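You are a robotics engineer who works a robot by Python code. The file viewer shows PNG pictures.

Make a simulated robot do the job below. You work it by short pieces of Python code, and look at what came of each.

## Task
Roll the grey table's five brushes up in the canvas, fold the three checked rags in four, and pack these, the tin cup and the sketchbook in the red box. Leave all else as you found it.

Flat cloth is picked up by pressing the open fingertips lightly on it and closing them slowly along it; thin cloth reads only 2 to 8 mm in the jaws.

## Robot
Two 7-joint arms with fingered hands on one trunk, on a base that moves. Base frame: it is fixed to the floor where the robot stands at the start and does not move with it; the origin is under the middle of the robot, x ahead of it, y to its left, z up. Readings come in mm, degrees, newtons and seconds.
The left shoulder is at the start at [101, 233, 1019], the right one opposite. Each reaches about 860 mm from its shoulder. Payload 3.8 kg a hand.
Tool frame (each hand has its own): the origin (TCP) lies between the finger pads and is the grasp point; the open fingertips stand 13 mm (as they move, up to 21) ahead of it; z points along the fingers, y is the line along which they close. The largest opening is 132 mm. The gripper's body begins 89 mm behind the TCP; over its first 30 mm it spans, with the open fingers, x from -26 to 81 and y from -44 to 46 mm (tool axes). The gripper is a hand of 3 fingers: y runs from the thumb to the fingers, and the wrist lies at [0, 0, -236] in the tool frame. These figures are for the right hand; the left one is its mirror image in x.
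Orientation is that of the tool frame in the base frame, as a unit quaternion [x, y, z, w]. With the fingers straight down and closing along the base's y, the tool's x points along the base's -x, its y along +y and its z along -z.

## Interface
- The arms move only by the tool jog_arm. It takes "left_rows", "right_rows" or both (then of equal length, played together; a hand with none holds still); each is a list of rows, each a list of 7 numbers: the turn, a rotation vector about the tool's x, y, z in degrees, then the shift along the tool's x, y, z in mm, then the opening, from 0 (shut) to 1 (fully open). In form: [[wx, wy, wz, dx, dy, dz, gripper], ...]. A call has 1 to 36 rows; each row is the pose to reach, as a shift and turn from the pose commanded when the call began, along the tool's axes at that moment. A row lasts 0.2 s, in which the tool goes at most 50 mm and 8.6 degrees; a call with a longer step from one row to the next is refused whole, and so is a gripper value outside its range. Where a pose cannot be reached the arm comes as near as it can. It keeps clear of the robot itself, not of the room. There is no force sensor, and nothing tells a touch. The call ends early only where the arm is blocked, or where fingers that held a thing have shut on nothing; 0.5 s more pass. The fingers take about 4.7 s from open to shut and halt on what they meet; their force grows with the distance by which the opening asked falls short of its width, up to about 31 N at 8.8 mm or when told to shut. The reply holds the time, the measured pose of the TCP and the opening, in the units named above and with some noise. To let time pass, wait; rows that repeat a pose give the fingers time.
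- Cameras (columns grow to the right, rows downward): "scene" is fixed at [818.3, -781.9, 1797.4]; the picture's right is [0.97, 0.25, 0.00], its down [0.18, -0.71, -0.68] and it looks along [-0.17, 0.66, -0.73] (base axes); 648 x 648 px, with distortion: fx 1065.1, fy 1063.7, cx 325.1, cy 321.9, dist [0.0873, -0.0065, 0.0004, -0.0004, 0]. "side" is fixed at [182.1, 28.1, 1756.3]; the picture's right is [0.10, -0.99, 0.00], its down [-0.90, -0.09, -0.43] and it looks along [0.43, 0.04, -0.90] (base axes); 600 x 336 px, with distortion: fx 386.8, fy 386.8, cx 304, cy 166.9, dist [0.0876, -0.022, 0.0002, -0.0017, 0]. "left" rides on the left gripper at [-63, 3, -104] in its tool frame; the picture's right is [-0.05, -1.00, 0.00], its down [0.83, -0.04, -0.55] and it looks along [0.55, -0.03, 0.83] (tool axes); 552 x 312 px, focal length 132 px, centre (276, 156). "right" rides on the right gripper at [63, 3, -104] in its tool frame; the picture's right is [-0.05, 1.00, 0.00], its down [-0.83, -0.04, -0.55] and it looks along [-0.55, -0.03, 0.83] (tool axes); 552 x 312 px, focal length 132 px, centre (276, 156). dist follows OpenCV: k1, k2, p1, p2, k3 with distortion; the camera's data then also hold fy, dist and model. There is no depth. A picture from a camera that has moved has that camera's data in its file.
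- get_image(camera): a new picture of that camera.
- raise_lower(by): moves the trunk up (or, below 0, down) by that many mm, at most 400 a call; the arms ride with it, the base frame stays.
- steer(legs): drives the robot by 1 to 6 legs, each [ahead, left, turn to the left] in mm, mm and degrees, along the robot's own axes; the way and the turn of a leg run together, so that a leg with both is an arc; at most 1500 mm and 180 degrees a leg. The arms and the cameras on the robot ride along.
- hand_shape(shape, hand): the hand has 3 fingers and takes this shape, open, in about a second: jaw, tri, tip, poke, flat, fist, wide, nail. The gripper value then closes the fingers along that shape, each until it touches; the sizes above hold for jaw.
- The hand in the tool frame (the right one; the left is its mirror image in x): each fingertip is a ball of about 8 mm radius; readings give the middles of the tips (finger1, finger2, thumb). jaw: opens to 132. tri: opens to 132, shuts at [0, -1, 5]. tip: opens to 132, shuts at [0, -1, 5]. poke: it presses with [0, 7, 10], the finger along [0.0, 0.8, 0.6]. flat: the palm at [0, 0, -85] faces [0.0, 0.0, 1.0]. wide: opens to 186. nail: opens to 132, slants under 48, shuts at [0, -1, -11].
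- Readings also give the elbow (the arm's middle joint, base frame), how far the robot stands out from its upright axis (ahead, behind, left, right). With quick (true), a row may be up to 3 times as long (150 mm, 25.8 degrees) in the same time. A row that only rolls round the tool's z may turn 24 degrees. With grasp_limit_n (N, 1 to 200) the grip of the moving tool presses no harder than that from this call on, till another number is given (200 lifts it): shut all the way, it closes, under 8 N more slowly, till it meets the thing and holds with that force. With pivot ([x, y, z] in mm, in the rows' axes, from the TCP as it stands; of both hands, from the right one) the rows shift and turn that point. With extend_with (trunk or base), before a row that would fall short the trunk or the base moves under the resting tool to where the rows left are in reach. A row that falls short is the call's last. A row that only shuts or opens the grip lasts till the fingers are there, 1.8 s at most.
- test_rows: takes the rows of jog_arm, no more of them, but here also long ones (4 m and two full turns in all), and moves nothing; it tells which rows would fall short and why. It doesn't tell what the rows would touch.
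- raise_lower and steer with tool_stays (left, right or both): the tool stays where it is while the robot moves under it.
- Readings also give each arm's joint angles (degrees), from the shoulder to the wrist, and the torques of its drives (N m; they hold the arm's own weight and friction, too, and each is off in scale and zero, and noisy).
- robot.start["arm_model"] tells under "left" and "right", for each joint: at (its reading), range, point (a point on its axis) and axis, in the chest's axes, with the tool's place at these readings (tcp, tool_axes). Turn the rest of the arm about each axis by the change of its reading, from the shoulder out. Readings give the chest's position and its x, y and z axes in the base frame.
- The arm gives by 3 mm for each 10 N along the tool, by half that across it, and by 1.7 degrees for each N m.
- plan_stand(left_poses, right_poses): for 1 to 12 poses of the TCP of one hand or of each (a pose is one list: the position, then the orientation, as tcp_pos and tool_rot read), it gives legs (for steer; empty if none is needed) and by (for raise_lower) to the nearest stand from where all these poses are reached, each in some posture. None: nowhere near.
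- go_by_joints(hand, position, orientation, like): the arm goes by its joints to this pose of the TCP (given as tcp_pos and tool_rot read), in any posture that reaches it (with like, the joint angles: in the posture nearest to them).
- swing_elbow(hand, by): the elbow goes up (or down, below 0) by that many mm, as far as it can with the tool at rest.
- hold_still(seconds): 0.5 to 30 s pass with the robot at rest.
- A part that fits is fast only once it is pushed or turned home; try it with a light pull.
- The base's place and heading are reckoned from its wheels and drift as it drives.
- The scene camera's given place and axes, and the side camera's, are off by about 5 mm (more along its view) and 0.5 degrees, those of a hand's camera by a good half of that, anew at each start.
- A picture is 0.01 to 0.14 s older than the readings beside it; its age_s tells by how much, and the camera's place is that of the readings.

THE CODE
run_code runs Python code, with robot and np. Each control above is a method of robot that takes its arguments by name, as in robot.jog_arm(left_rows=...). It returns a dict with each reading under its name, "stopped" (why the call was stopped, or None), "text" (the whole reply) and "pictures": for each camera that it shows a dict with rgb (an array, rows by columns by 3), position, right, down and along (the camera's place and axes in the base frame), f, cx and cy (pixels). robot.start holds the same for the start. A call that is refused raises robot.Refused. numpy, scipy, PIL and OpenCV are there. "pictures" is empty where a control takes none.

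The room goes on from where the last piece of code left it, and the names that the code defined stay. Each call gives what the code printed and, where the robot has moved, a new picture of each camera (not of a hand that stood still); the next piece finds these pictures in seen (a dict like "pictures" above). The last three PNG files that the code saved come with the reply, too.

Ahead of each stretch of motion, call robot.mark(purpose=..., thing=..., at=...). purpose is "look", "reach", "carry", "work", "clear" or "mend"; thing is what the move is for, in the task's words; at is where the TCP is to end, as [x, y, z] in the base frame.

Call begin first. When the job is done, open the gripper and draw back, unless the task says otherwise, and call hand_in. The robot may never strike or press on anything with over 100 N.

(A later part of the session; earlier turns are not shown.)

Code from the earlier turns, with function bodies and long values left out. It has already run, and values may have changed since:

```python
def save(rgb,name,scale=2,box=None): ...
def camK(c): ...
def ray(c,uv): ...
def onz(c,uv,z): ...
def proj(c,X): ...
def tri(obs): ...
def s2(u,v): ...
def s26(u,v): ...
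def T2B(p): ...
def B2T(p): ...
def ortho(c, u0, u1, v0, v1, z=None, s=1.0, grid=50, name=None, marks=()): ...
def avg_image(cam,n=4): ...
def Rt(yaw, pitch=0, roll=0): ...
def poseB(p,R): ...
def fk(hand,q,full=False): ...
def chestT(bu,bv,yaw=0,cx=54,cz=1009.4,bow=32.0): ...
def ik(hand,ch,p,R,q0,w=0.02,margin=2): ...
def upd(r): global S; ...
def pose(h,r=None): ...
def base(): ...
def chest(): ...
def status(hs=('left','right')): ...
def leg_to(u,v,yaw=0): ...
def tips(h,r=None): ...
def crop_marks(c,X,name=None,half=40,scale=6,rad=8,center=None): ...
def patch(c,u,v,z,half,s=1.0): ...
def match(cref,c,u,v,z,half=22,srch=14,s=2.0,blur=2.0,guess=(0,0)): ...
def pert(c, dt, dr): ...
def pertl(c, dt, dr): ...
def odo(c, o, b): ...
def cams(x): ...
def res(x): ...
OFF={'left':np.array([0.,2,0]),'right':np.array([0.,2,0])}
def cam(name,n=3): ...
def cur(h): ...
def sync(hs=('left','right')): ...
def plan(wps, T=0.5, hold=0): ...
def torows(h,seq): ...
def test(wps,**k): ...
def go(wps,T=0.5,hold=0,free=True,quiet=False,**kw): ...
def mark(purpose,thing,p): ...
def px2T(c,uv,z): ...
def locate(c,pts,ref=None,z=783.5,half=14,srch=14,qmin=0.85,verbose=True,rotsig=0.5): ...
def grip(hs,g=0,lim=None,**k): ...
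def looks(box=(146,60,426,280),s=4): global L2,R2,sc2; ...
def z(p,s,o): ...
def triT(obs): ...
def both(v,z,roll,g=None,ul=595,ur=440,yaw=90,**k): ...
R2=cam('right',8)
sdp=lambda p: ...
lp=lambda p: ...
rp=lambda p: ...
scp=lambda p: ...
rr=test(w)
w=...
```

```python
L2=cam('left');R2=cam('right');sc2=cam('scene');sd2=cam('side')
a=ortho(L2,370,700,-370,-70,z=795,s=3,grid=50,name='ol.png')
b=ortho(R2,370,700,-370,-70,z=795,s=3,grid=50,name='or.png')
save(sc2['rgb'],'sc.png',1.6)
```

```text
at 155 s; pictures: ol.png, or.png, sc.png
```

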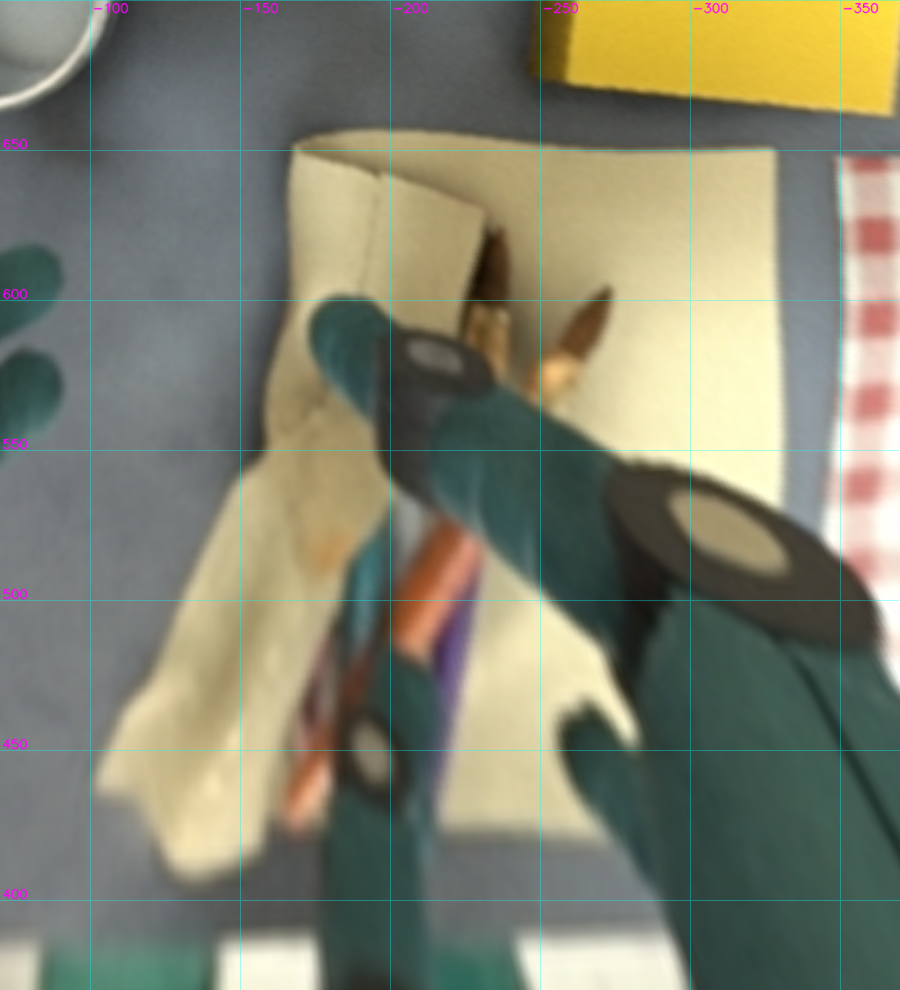

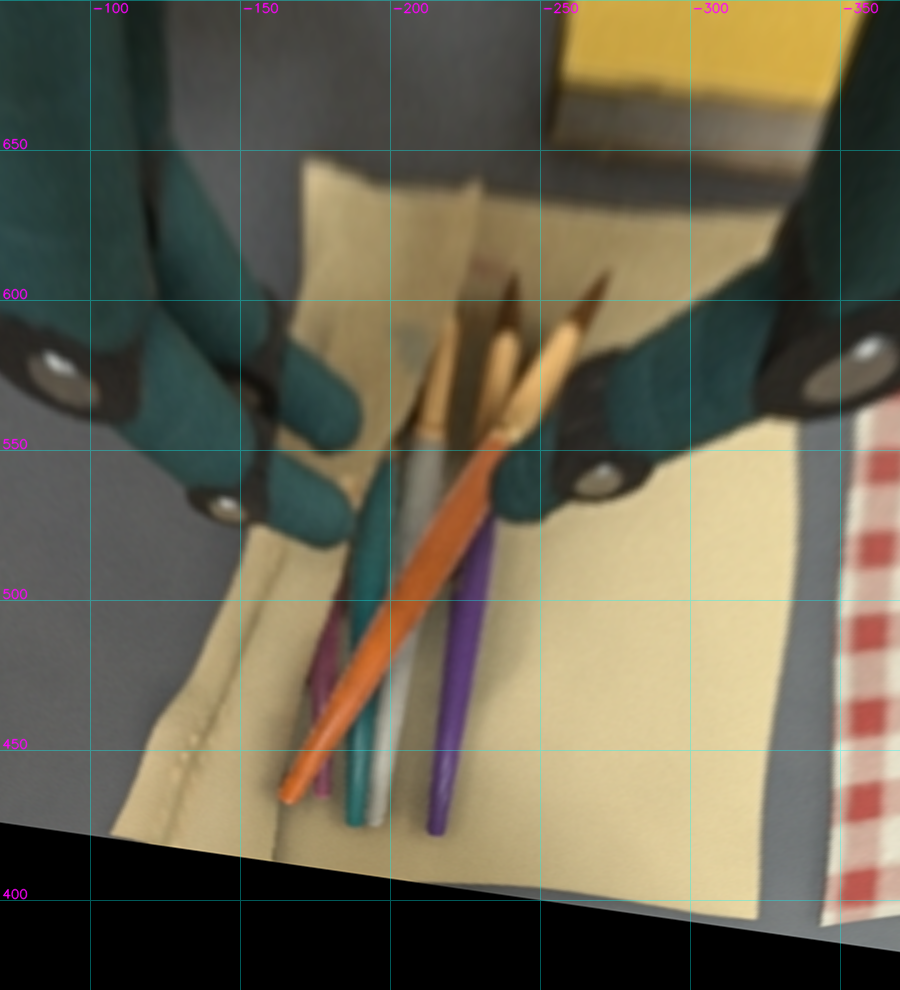

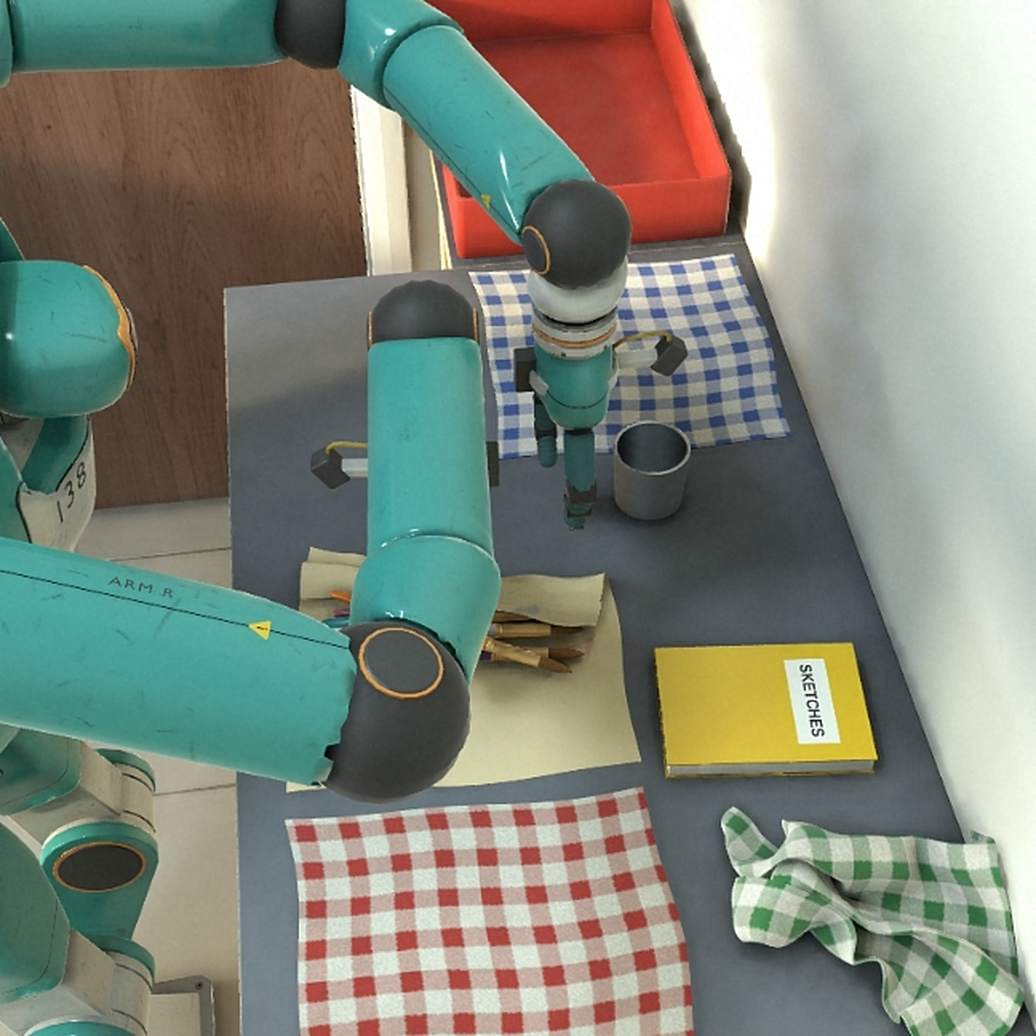

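```python
sc2=cam('scene',8)
save(sc2['rgb'],'sc.png',5,(170,330,420,510))
R2=cam('right',6);L2=cam('left',6)
save(R2['rgb'],'r.png',3,(100,60,452,312))
save(sd2['rgb'],'sd.png',2)
```

```text
at 155 s; pictures: sc.png, r.png, sd.png
```

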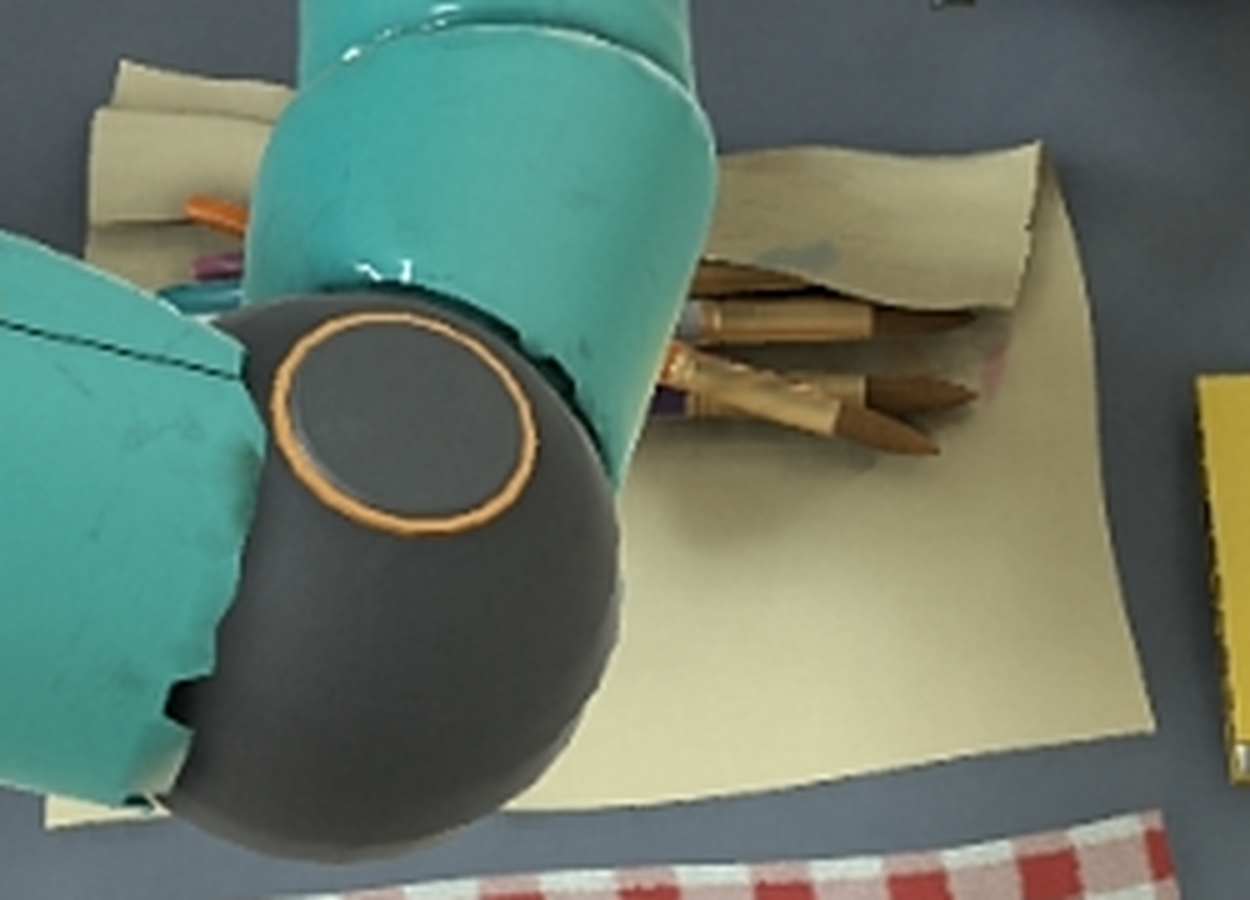

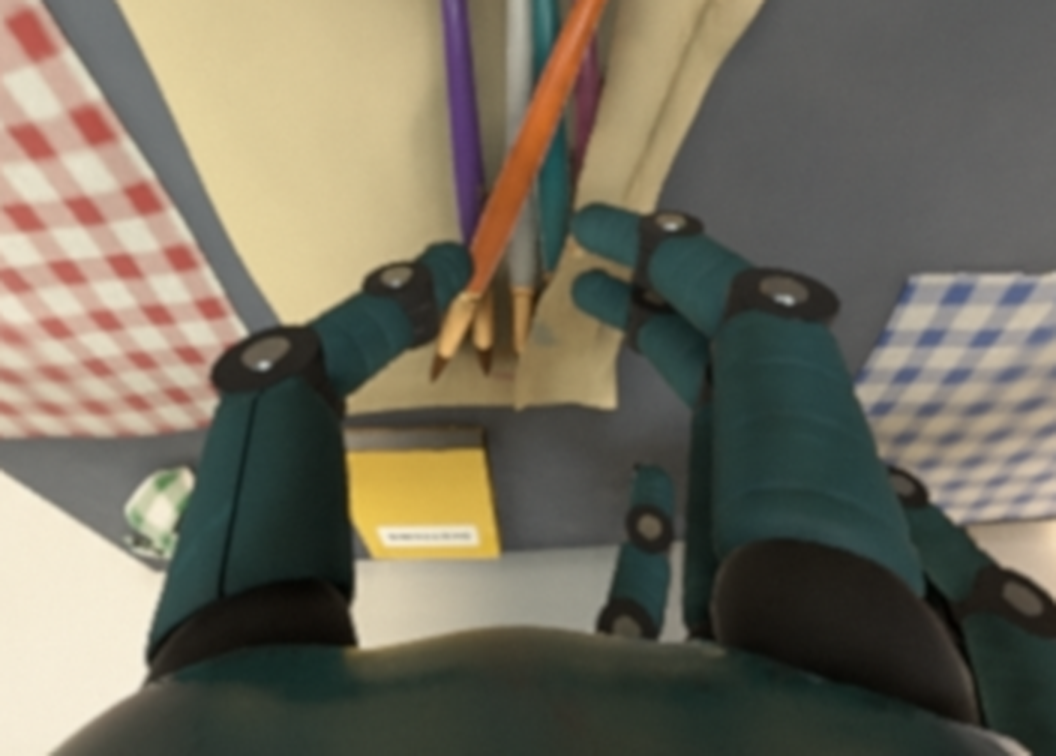

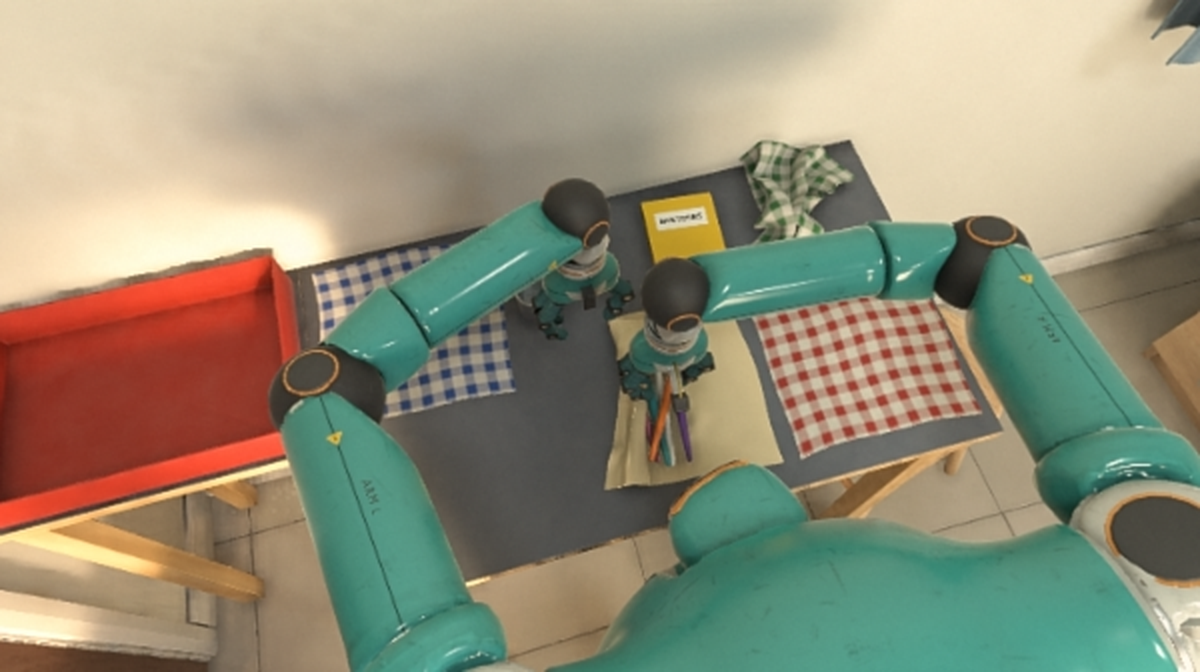

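```python
def o2px(c,u,v,zz=795): return proj(c,T2B(np.array([[u,v,zz]],float)))[0]
def oc(x,y,u1=700,v1=-70,s=3): return (u1-y/s,v1-x/s)
for name,l,r,s in [('or tip',(611,288),(609,274),(358,420.4)),('or end',(292,826),(287,800),(207.4,371.4)),('pu tip',(497,229),(515,276),(365.2,409.2)),('pocket far',(294,148),(306,160),(378,358.2)),('apex far',(485,208),(481,178),(373,391)),('corner near',(97,780),(112,833),(194.2,342.2))]:
    X,e=triT([(L2,o2px(L2,*oc(*l))),(R2,o2px(R2,*oc(*r))),(sc2,s)])
    X2,e2=triT([(R2,o2px(R2,*oc(*r))),(sc2,s)])
    print(name,X.round(1),np.round(e,1),X2.round(1))
```

```text
or tip [ 605.2 -270.3  799.2] [0.7 0.9 0.9] [ 604.5 -270.3  799.9]
or end [ 433.6 -166.8  799.6] [1.2 0.4 1.2] [ 433.7 -166.1  797.1]
pu tip [ 618.8 -243.5  784.4] [1.1 1.4 1. ] [ 617.8 -244.1  786. ]
pocket far [ 648.6 -170.2  791.9] [1.9 1.9 2.1] [ 646.2 -172.3  794.9]
apex far [ 631.6 -228.6  801. ] [1.1 1.1 1.7] [ 630.3 -229.1  802.4]
corner near [ 419.6 -100.1  781.1] [0.2 0.5 0.4] [419.3 -98.1 778.6]
at 155 s; pictures: none, as the robot has not moved
```

```python
mark('mend','orange brush',[457,-229,811])
R=Rt(85,0,4)
w=[{'right':([456,-182,832],R,47)},{'right':([456,-183,811],R,47),'v':80},{'right':([455,-229,811],R,47),'v':45}]
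test(w)
r=go(w,T=0.35)
print(B2T(tips('right'))-OFF['right'])
R2=cam('right');sc2=cam('scene');L2=cam('left')
ortho(R2,370,700,-370,-70,z=795,s=3,grid=50,name='or.png');ortho(L2,370,700,-370,-70,z=795,s=3,grid=50,name='ol.png');save(sc2['rgb'],'sc.png',4,(170,330,420,510))
```

```text
12 rows: every row is in reach
right fingertips at the last pose, as now bent (base frame): [[490.0, -22.0, 804.0], [513.0, -15.0, 805.0], [515.0, -63.0, 808.0]]
t=157.9 rows=11 right at [ 454.6 -228.9  811. ] err [-0.4  0.1  0. ] [ 0.2 -0.   0.2] w 45.0 tips [[11.7, 31.0, 4.9], [-11.1, 30.9, 6.4], [-0.4, -32.3, 4.8]] q [72.1, 31.3, -75.7, 113.5, 66.7, -93.1, 9.7]
[[ 445.5 -197.4  804. ]
 [ 468.3 -199.5  802.7]
 [ 452.3 -261.3  808.3]]
at 158 s; pictures: scene, right, side, or.png, ol.png, sc.png
```

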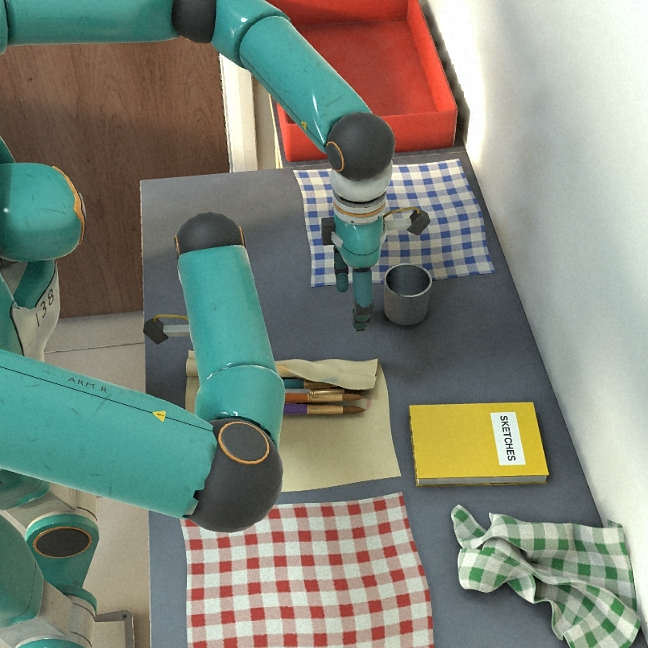

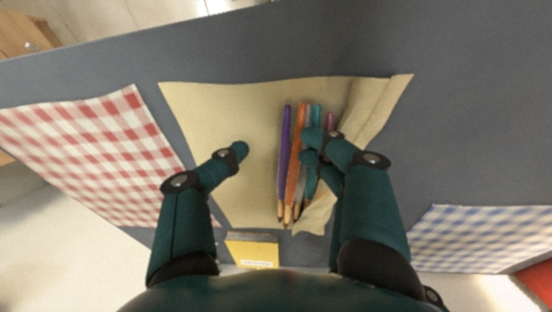

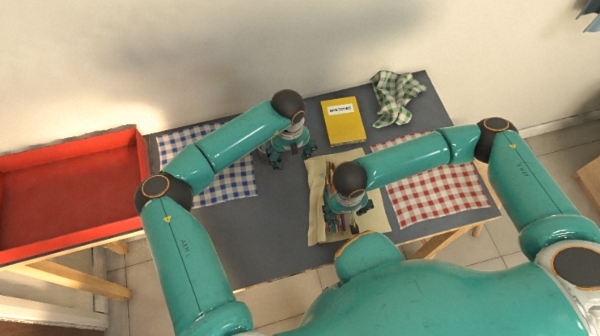

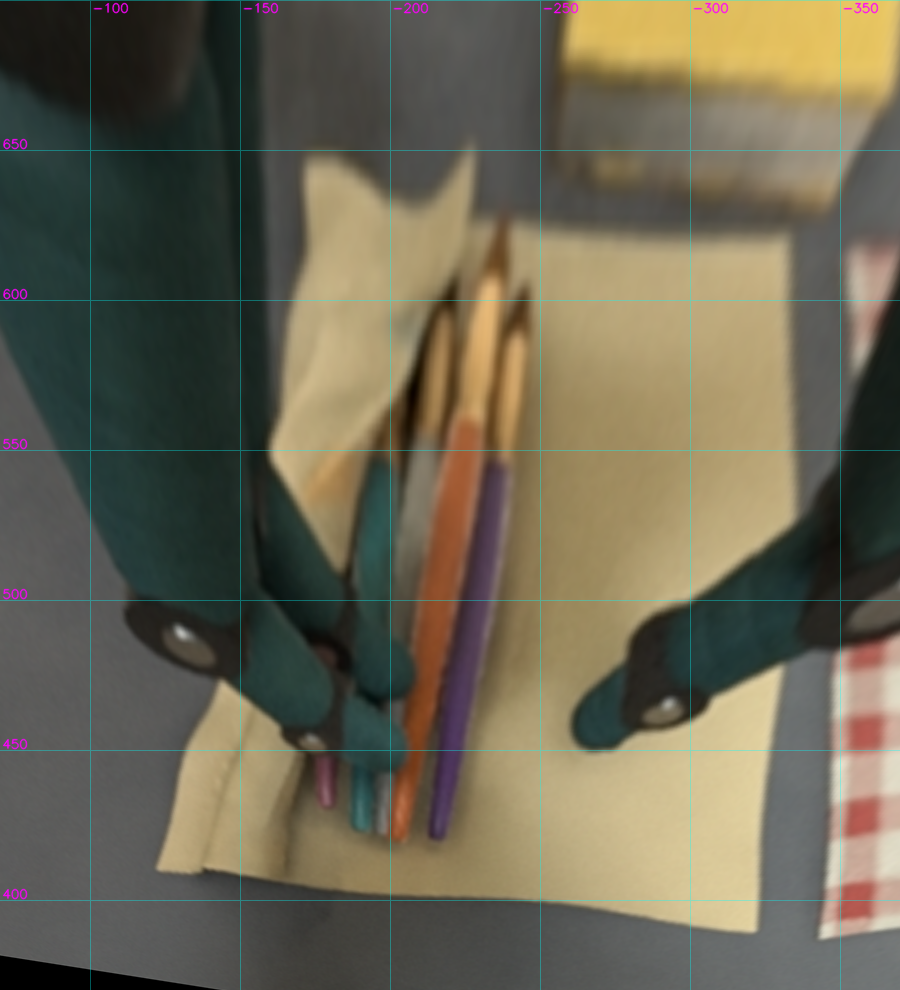

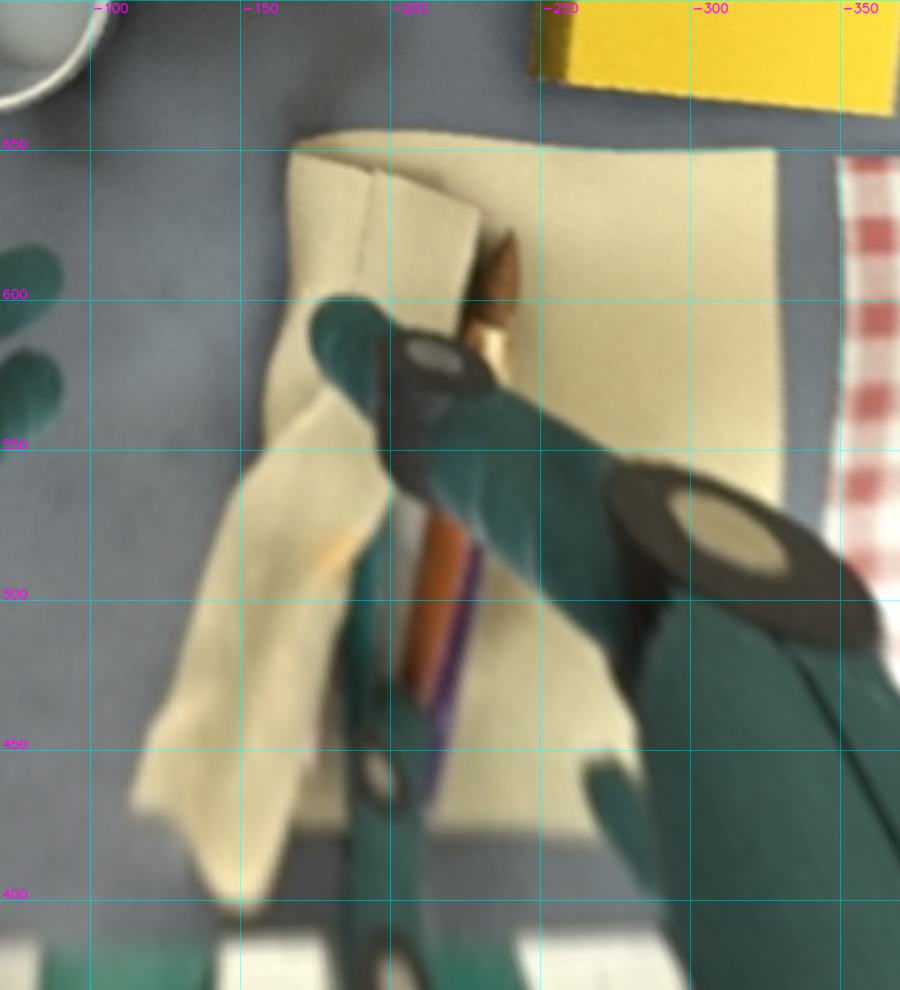

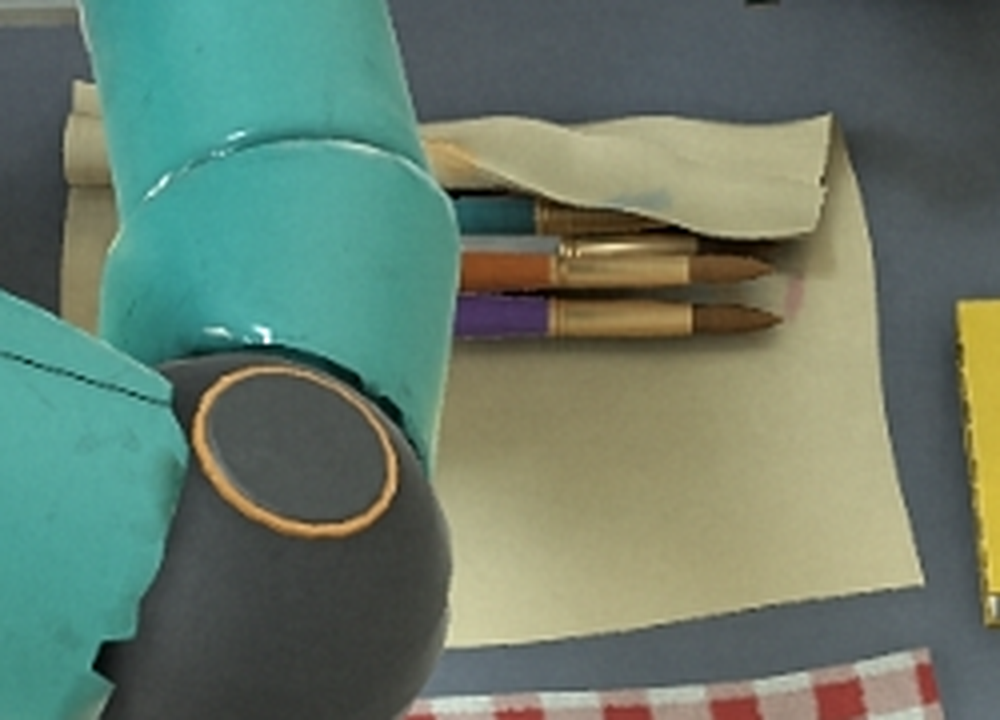

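```python
R2=cam('right',8);sc2=cam('scene',8);sd2=cam('side',8)
save(R2['rgb'],'r.png',7,(290,55,430,195));save(sd2['rgb'],'sd.png',9,(295,145,405,255));save(sc2['rgb'],'sc.png',12,(170,335,230,395))
```

```text
at 158 s; pictures: r.png, sd.png, sc.png
```

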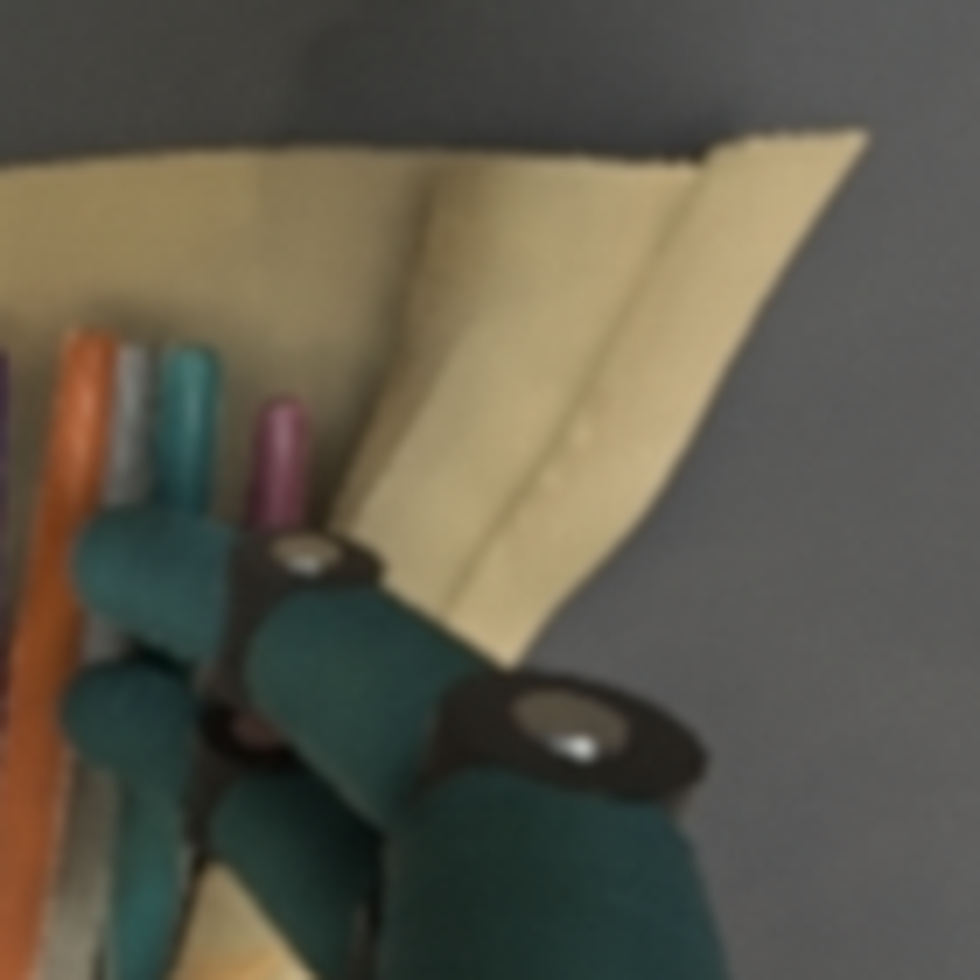

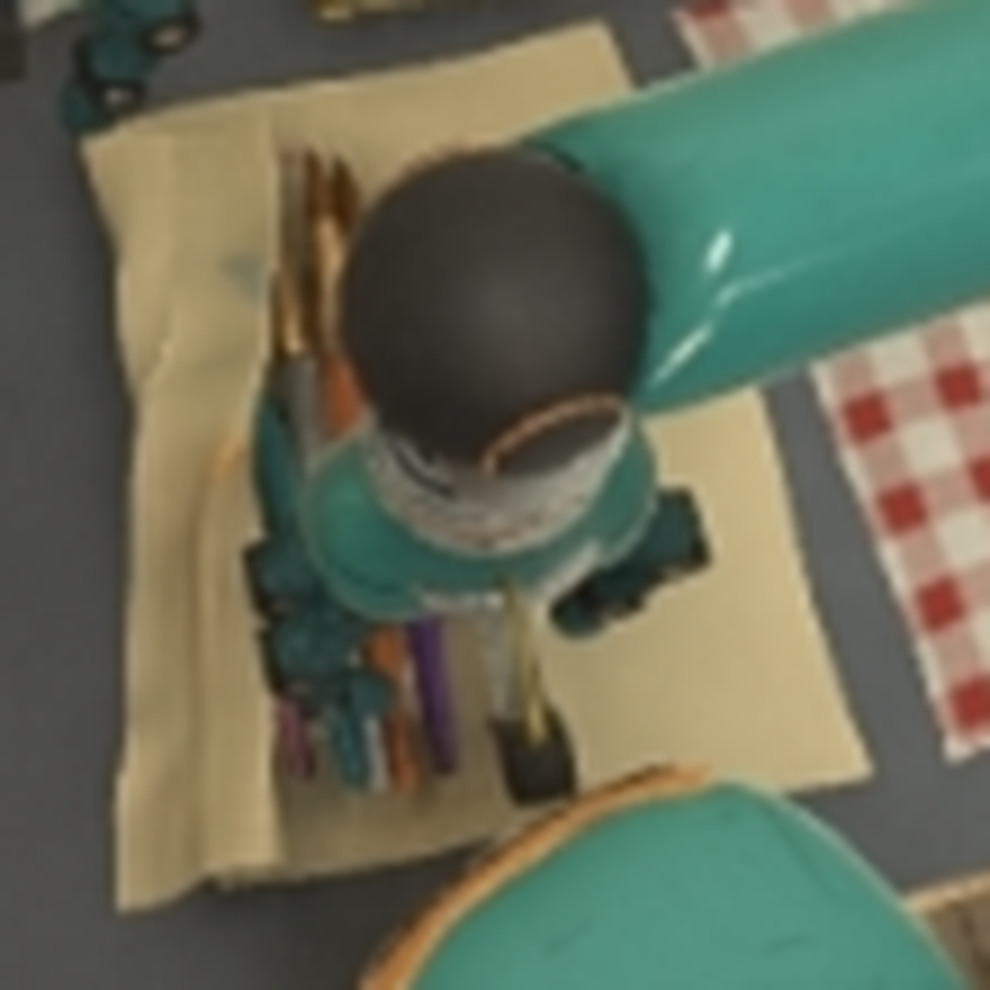

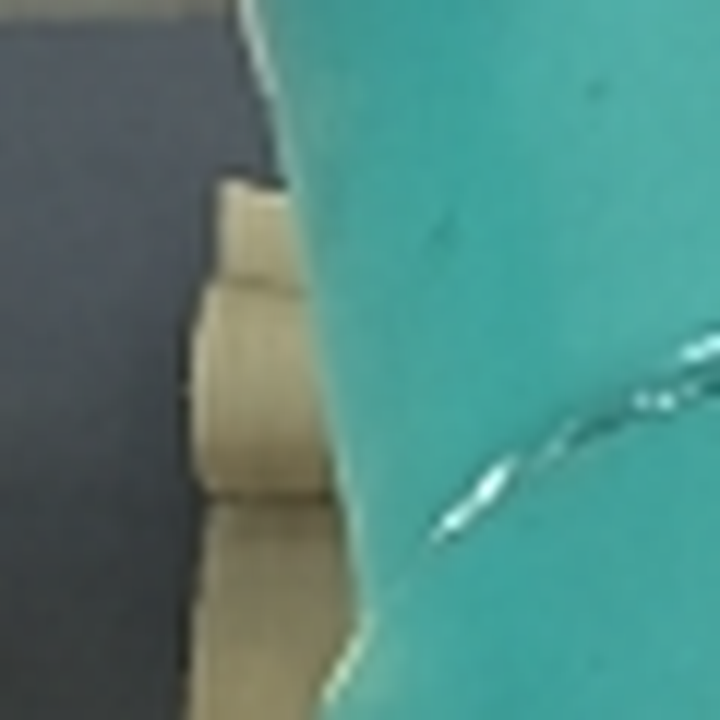

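```python
mark('reach','canvas',[421,-149,801])
R=Rt(82,0,0)
w=[{'right':([450,-222,830],None,44),'v':120},{'right':([421,-149,830],R,34)},{'right':([421,-149,801.5],R,34),'v':70}]
test(w)
r=go(w,T=0.35)
print(B2T(tips('right'))-OFF['right'])
R2=cam('right');sc2=cam('scene');L2=cam('left')
save(R2['rgb'],'r.png',5,(176,50,376,220));ortho(L2,370,700,-370,-70,z=795,s=3,grid=50,name='ol.png');save(sc2['rgb'],'sc.png',4,(170,300,420,480))
```

```text
7 rows: every row is in reach
right fingertips at the last pose, as now bent (base frame): [[427.0, 49.0, 796.0], [451.0, 55.0, 795.0], [454.0, -9.0, 797.0]]
t=159.8 rows=7 right at [ 421.2 -149.1  801.5] err [ 0.2 -0.1  0. ] [-0.1  0.1  0. ] w 35.1 tips [[11.2, 23.6, 5.0], [-12.5, 25.3, 5.2], [-0.3, -25.2, 4.4]] q [72.8, 19.1, -77.4, 108.5, 63.9, -91.6, 19.5]
[[ 413.4 -124.2  796.5]
 [ 437.1 -125.8  796.2]
 [ 418.  -174.1  797.1]]
at 160 s; pictures: scene, right, side, r.png, ol.png, sc.png
```

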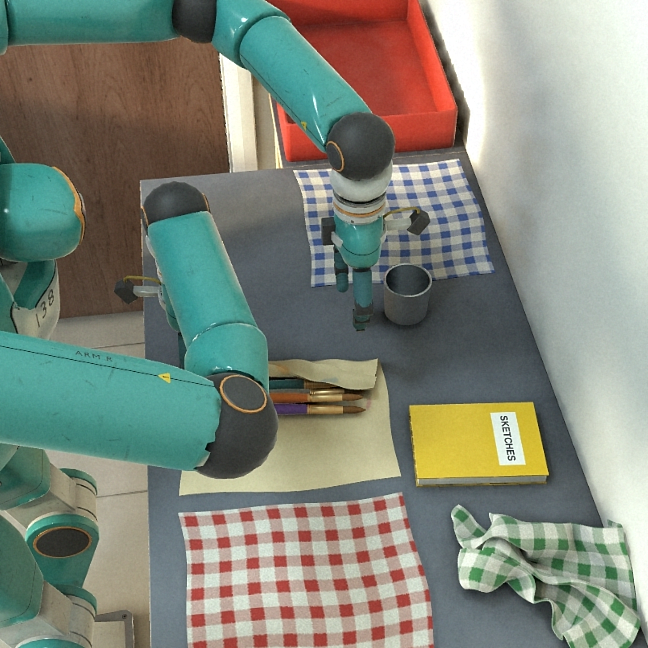

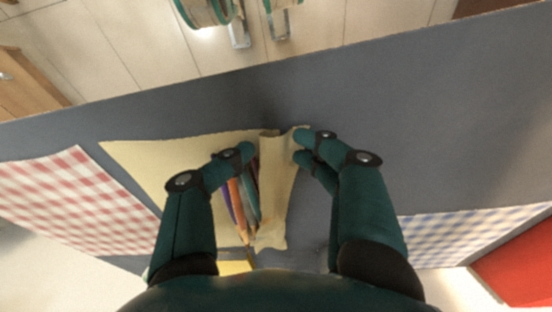

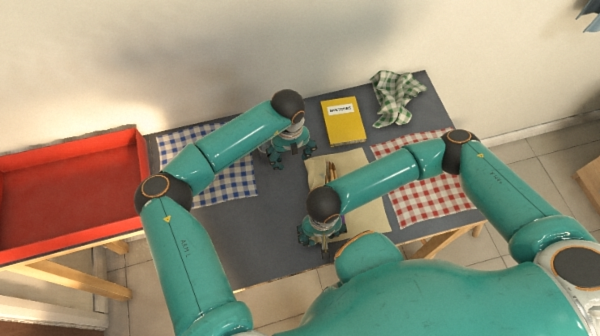

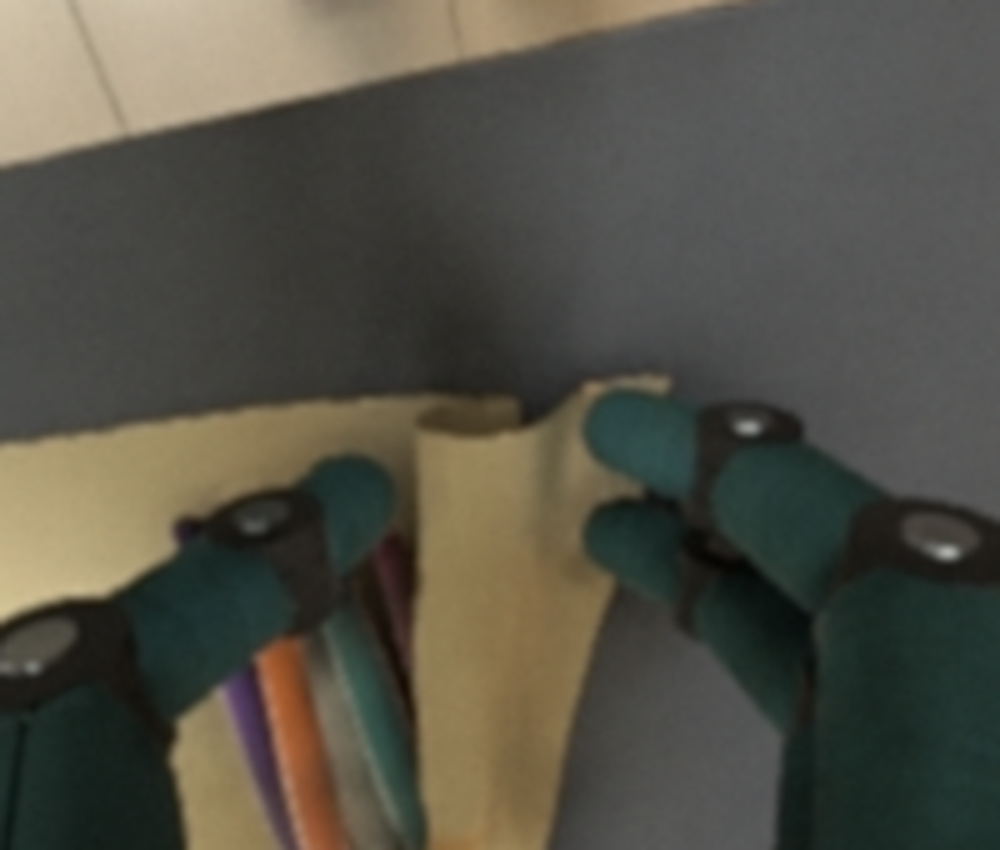

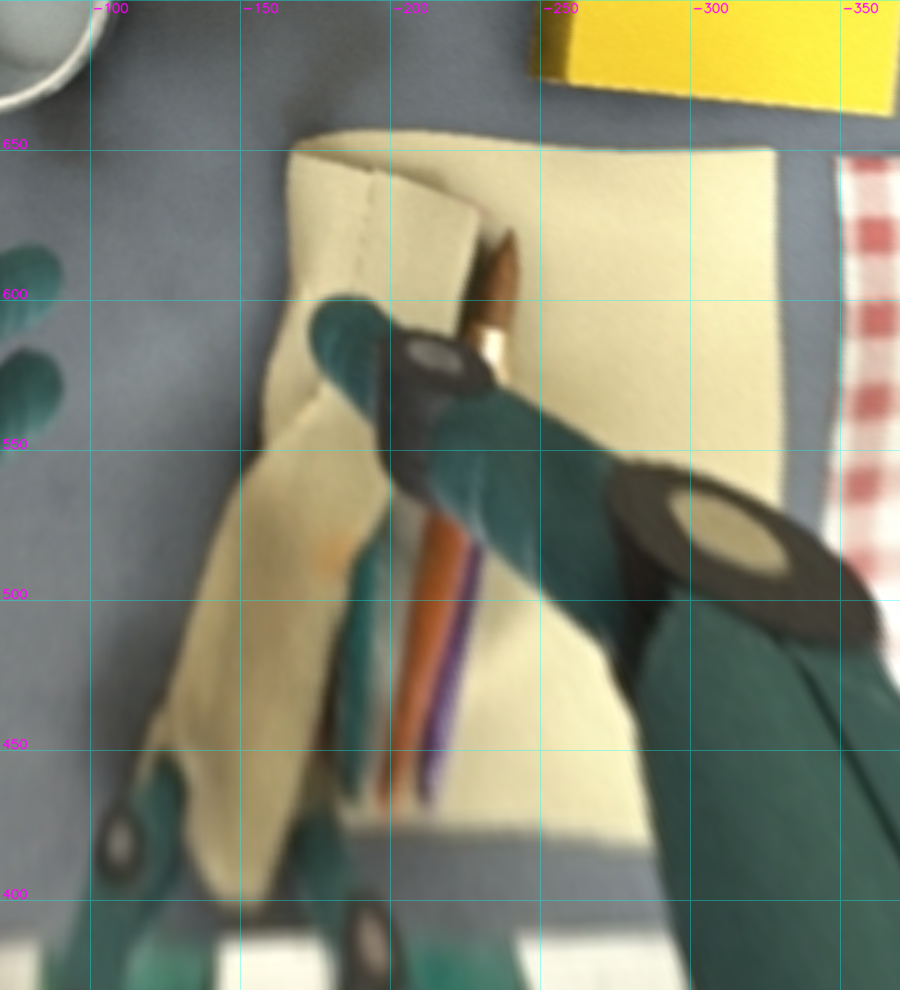

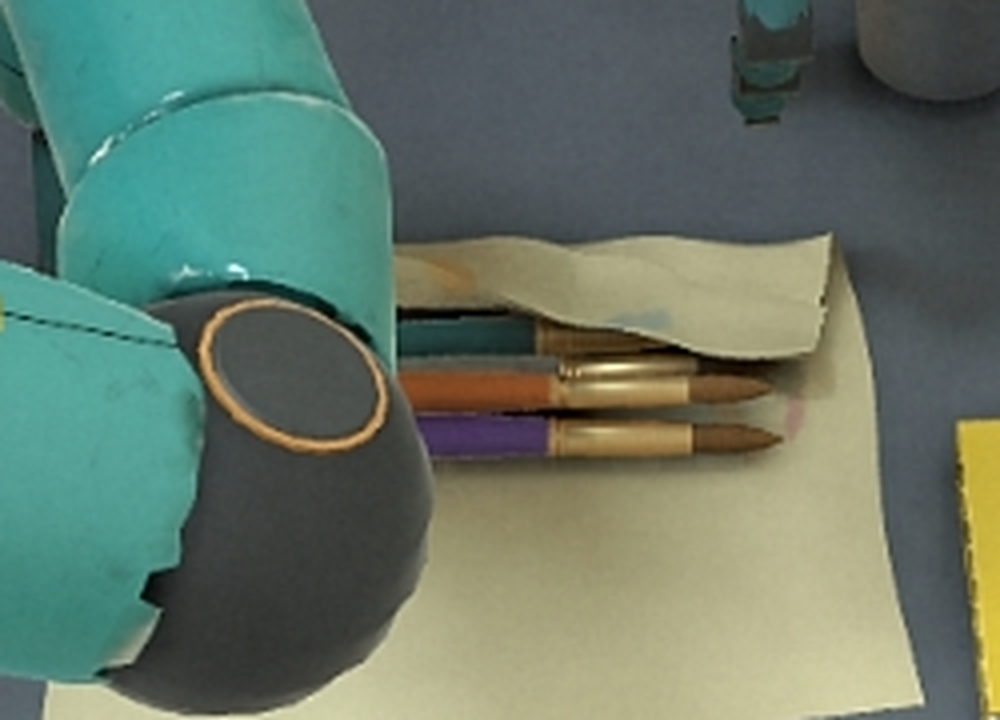

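```python
for q in [(670,378),(615,590),(570,720),(550,845)]: print(px2T(R2,z(q,5,(176,50)),785).round(1))
mark('mend','canvas',[420,-104,795])
w=[{'right':([426,-151,795.5],Rt(81,0,8),35),'t':0.5},{'right':([426,-149,795.5],None,35),'t':0.2},{'right':([421,-103,795.5],Rt(88,0,8),35),'v':45}]
test(w)
r=go(w,T=0.3,free=False)
print(B2T(tips('right'))-OFF['right'])
R2=cam('right');sc2=cam('scene');L2=cam('left')
save(R2['rgb'],'r.png',4,(156,50,406,260));ortho(L2,370,700,-350,-30,z=790,s=3,grid=50,name='ol.png');save(sc2['rgb'],'sc.png',4,(170,280,420,460))
```

```text
[ 410.2 -114.4  785. ]
[ 459.6 -129.6  785. ]
[ 502.2 -146.   785. ]
[ 559.8 -160.3  785. ]
11 rows: every row is in reach
right fingertips at the last pose, as now bent (base frame): [[410.0, 82.0, 787.0], [432.0, 91.0, 787.0], [438.0, 40.0, 795.0]]
t=162.2 rows=10 right at [ 421.1 -102.8  798.7] err [0.1 0.2 3.2] [ 0.  -0.1  0.1] w 35.5 tips [[12.5, 24.9, 4.5], [-12.5, 25.3, 5.2], [-0.3, -25.2, 4.4]] q [78.1, 5.9, -79.3, 92.9, 67.5, -96.3, 13.1]
[[ 409.4  -78.3  790.7]
 [ 434.4  -78.8  790.1]
 [ 420.6 -128.3  797.8]]
at 162 s; pictures: scene, right, side, r.png, ol.png, sc.png
```

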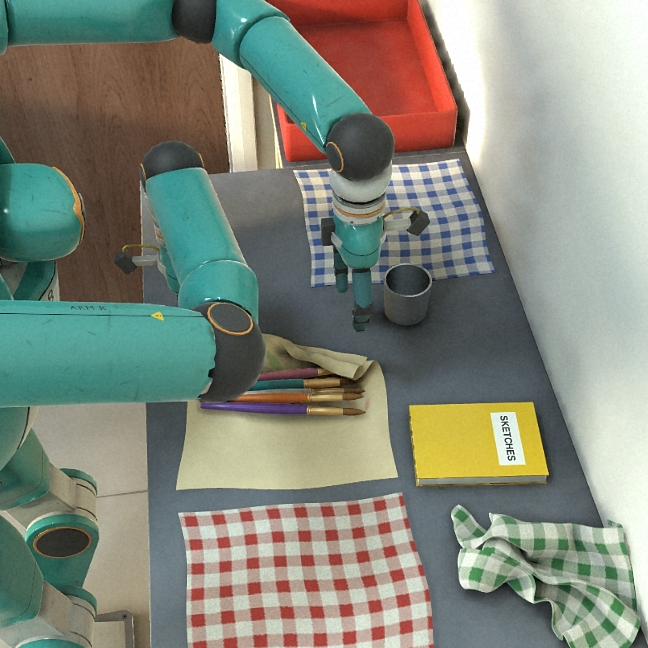

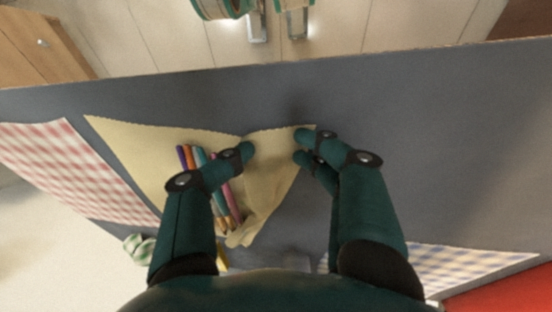

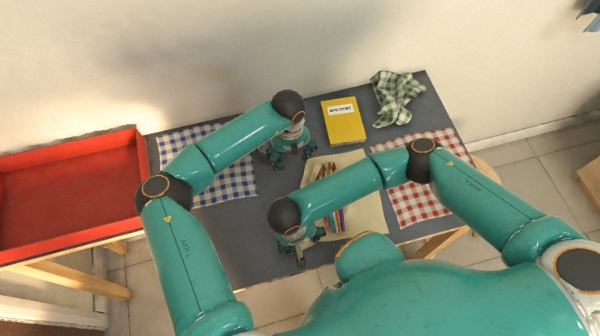

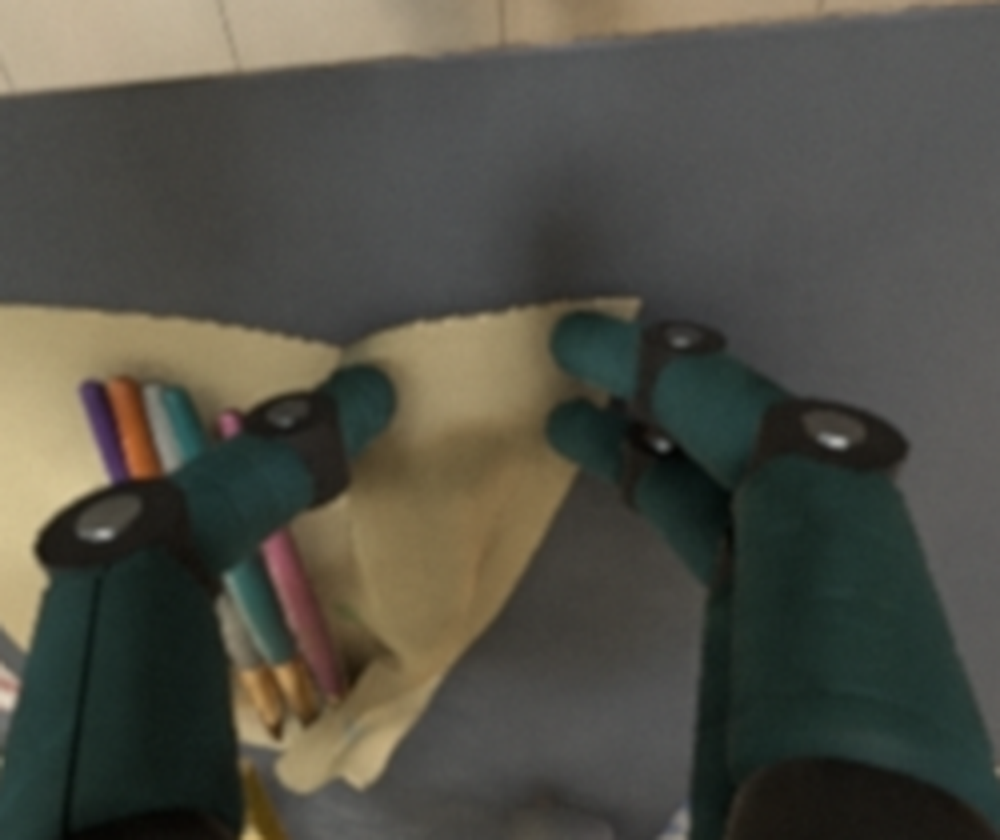

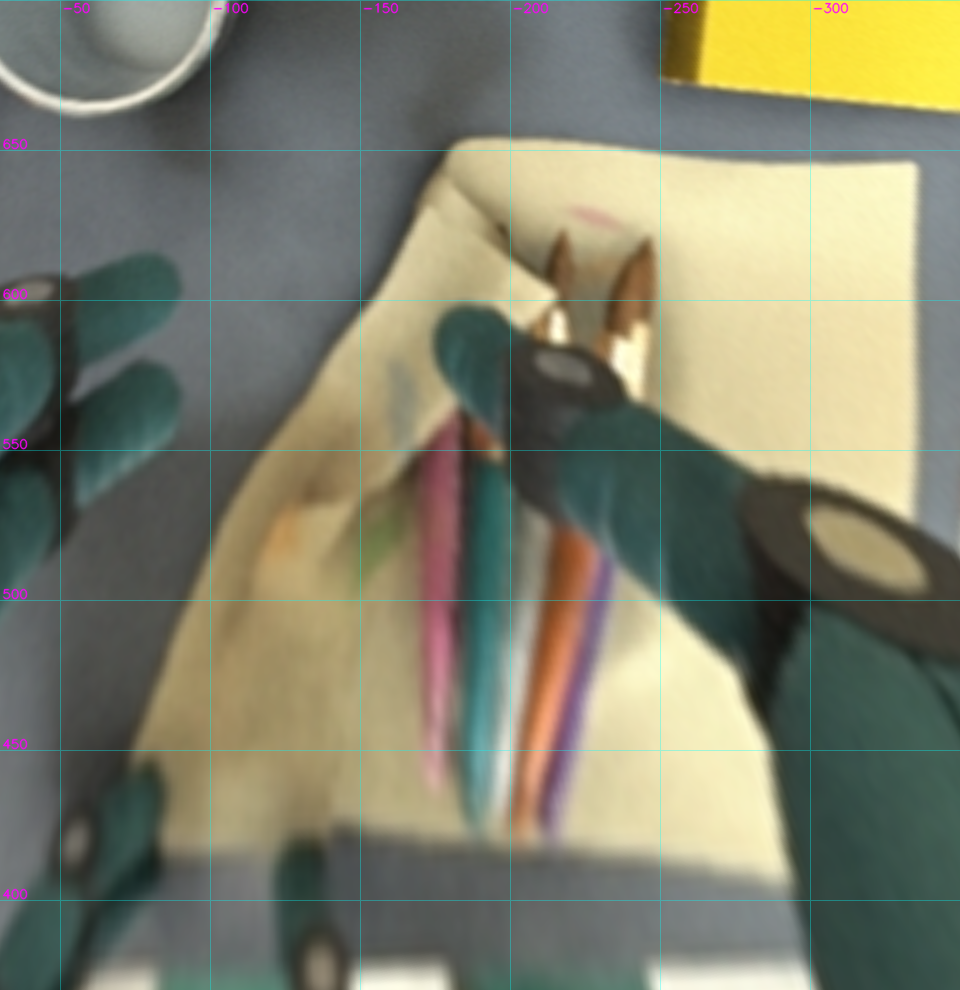

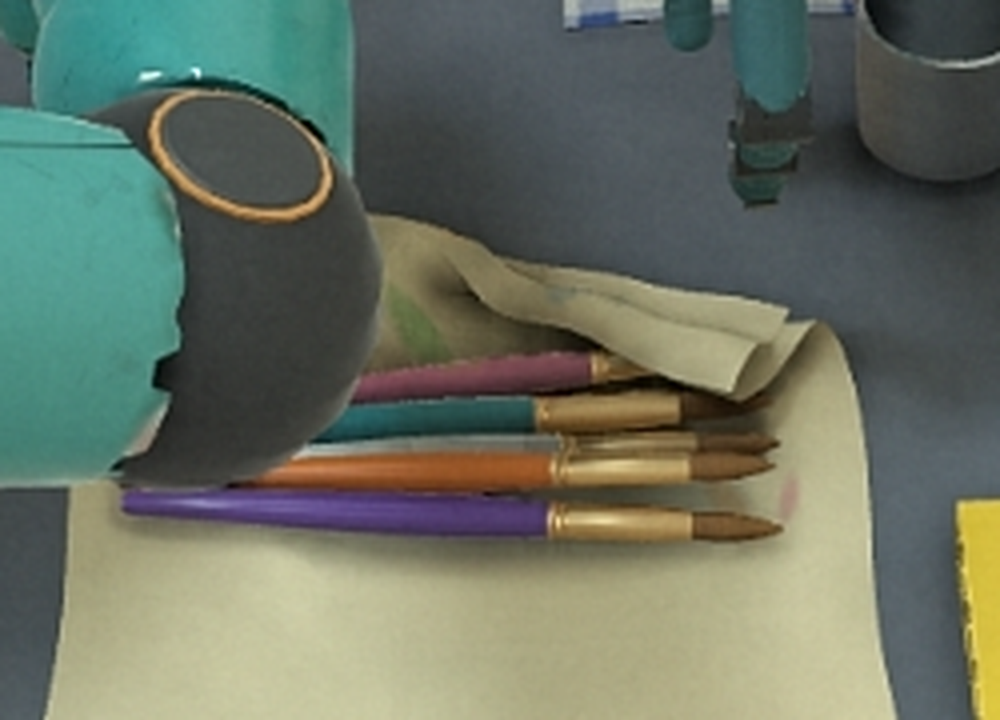

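```python
mark('work','canvas',[421,-112,792])
w=[{'right':([421,-103,792],Rt(88,0,-1.5),35),'t':0.5}]
r=go(w,T=0.2,free=False)
w=[{'right':([420.7,-112.5,792],Rt(88,0,-3.5),16),'gv':18}]
r=go(w,T=0.0,free=False)
r=grip('right',0,10)
R2=cam('right');sc2=cam('scene');L2=cam('left')
save(R2['rgb'],'r.png',4,(156,50,406,260));ortho(L2,370,700,-350,-30,z=790,s=3,grid=50,name='ol.png');save(sc2['rgb'],'sc.png',4,(170,280,420,460))
```

```text
t=163.5 rows=4 right at [ 421.  -103.   796.2] err [-0.  -0.   4.2] [-0.3 -0.  -0.1] w 36.7 tips [[12.2, 28.1, 5.5], [-11.7, 28.3, 5.4], [-0.3, -25.2, 4.4]] q [74.4, 12.0, -77.9, 100.6, 63.5, -89.7, 13.2]
t=165.0 rows=5 right at [ 421.  -112.3  793.9] err [0.3 0.2 1.9] [-0.1 -0.1 -0.1] w 13.5 tips [[12.4, 11.1, 2.6], [-11.4, 9.5, 3.4], [0.2, -8.3, 1.1]] q [72.9, 15.0, -77.9, 104.0, 62.1, -87.9, 13.3]
t=165.9 rows=1 right at [ 420.9 -112.   793.6] err [0.2 0.5 1.6] [-0.1 -0.1 -0.2] w 9.3 tips [[10.9, 7.5, 2.4], [-11.9, 8.0, 2.5], [-0.8, -5.8, -0.3]] q [72.9, 14.9, -77.9, 103.9, 62.1, -87.8, 13.3]
at 166 s; pictures: scene, right, side, r.png, ol.png, sc.png
```

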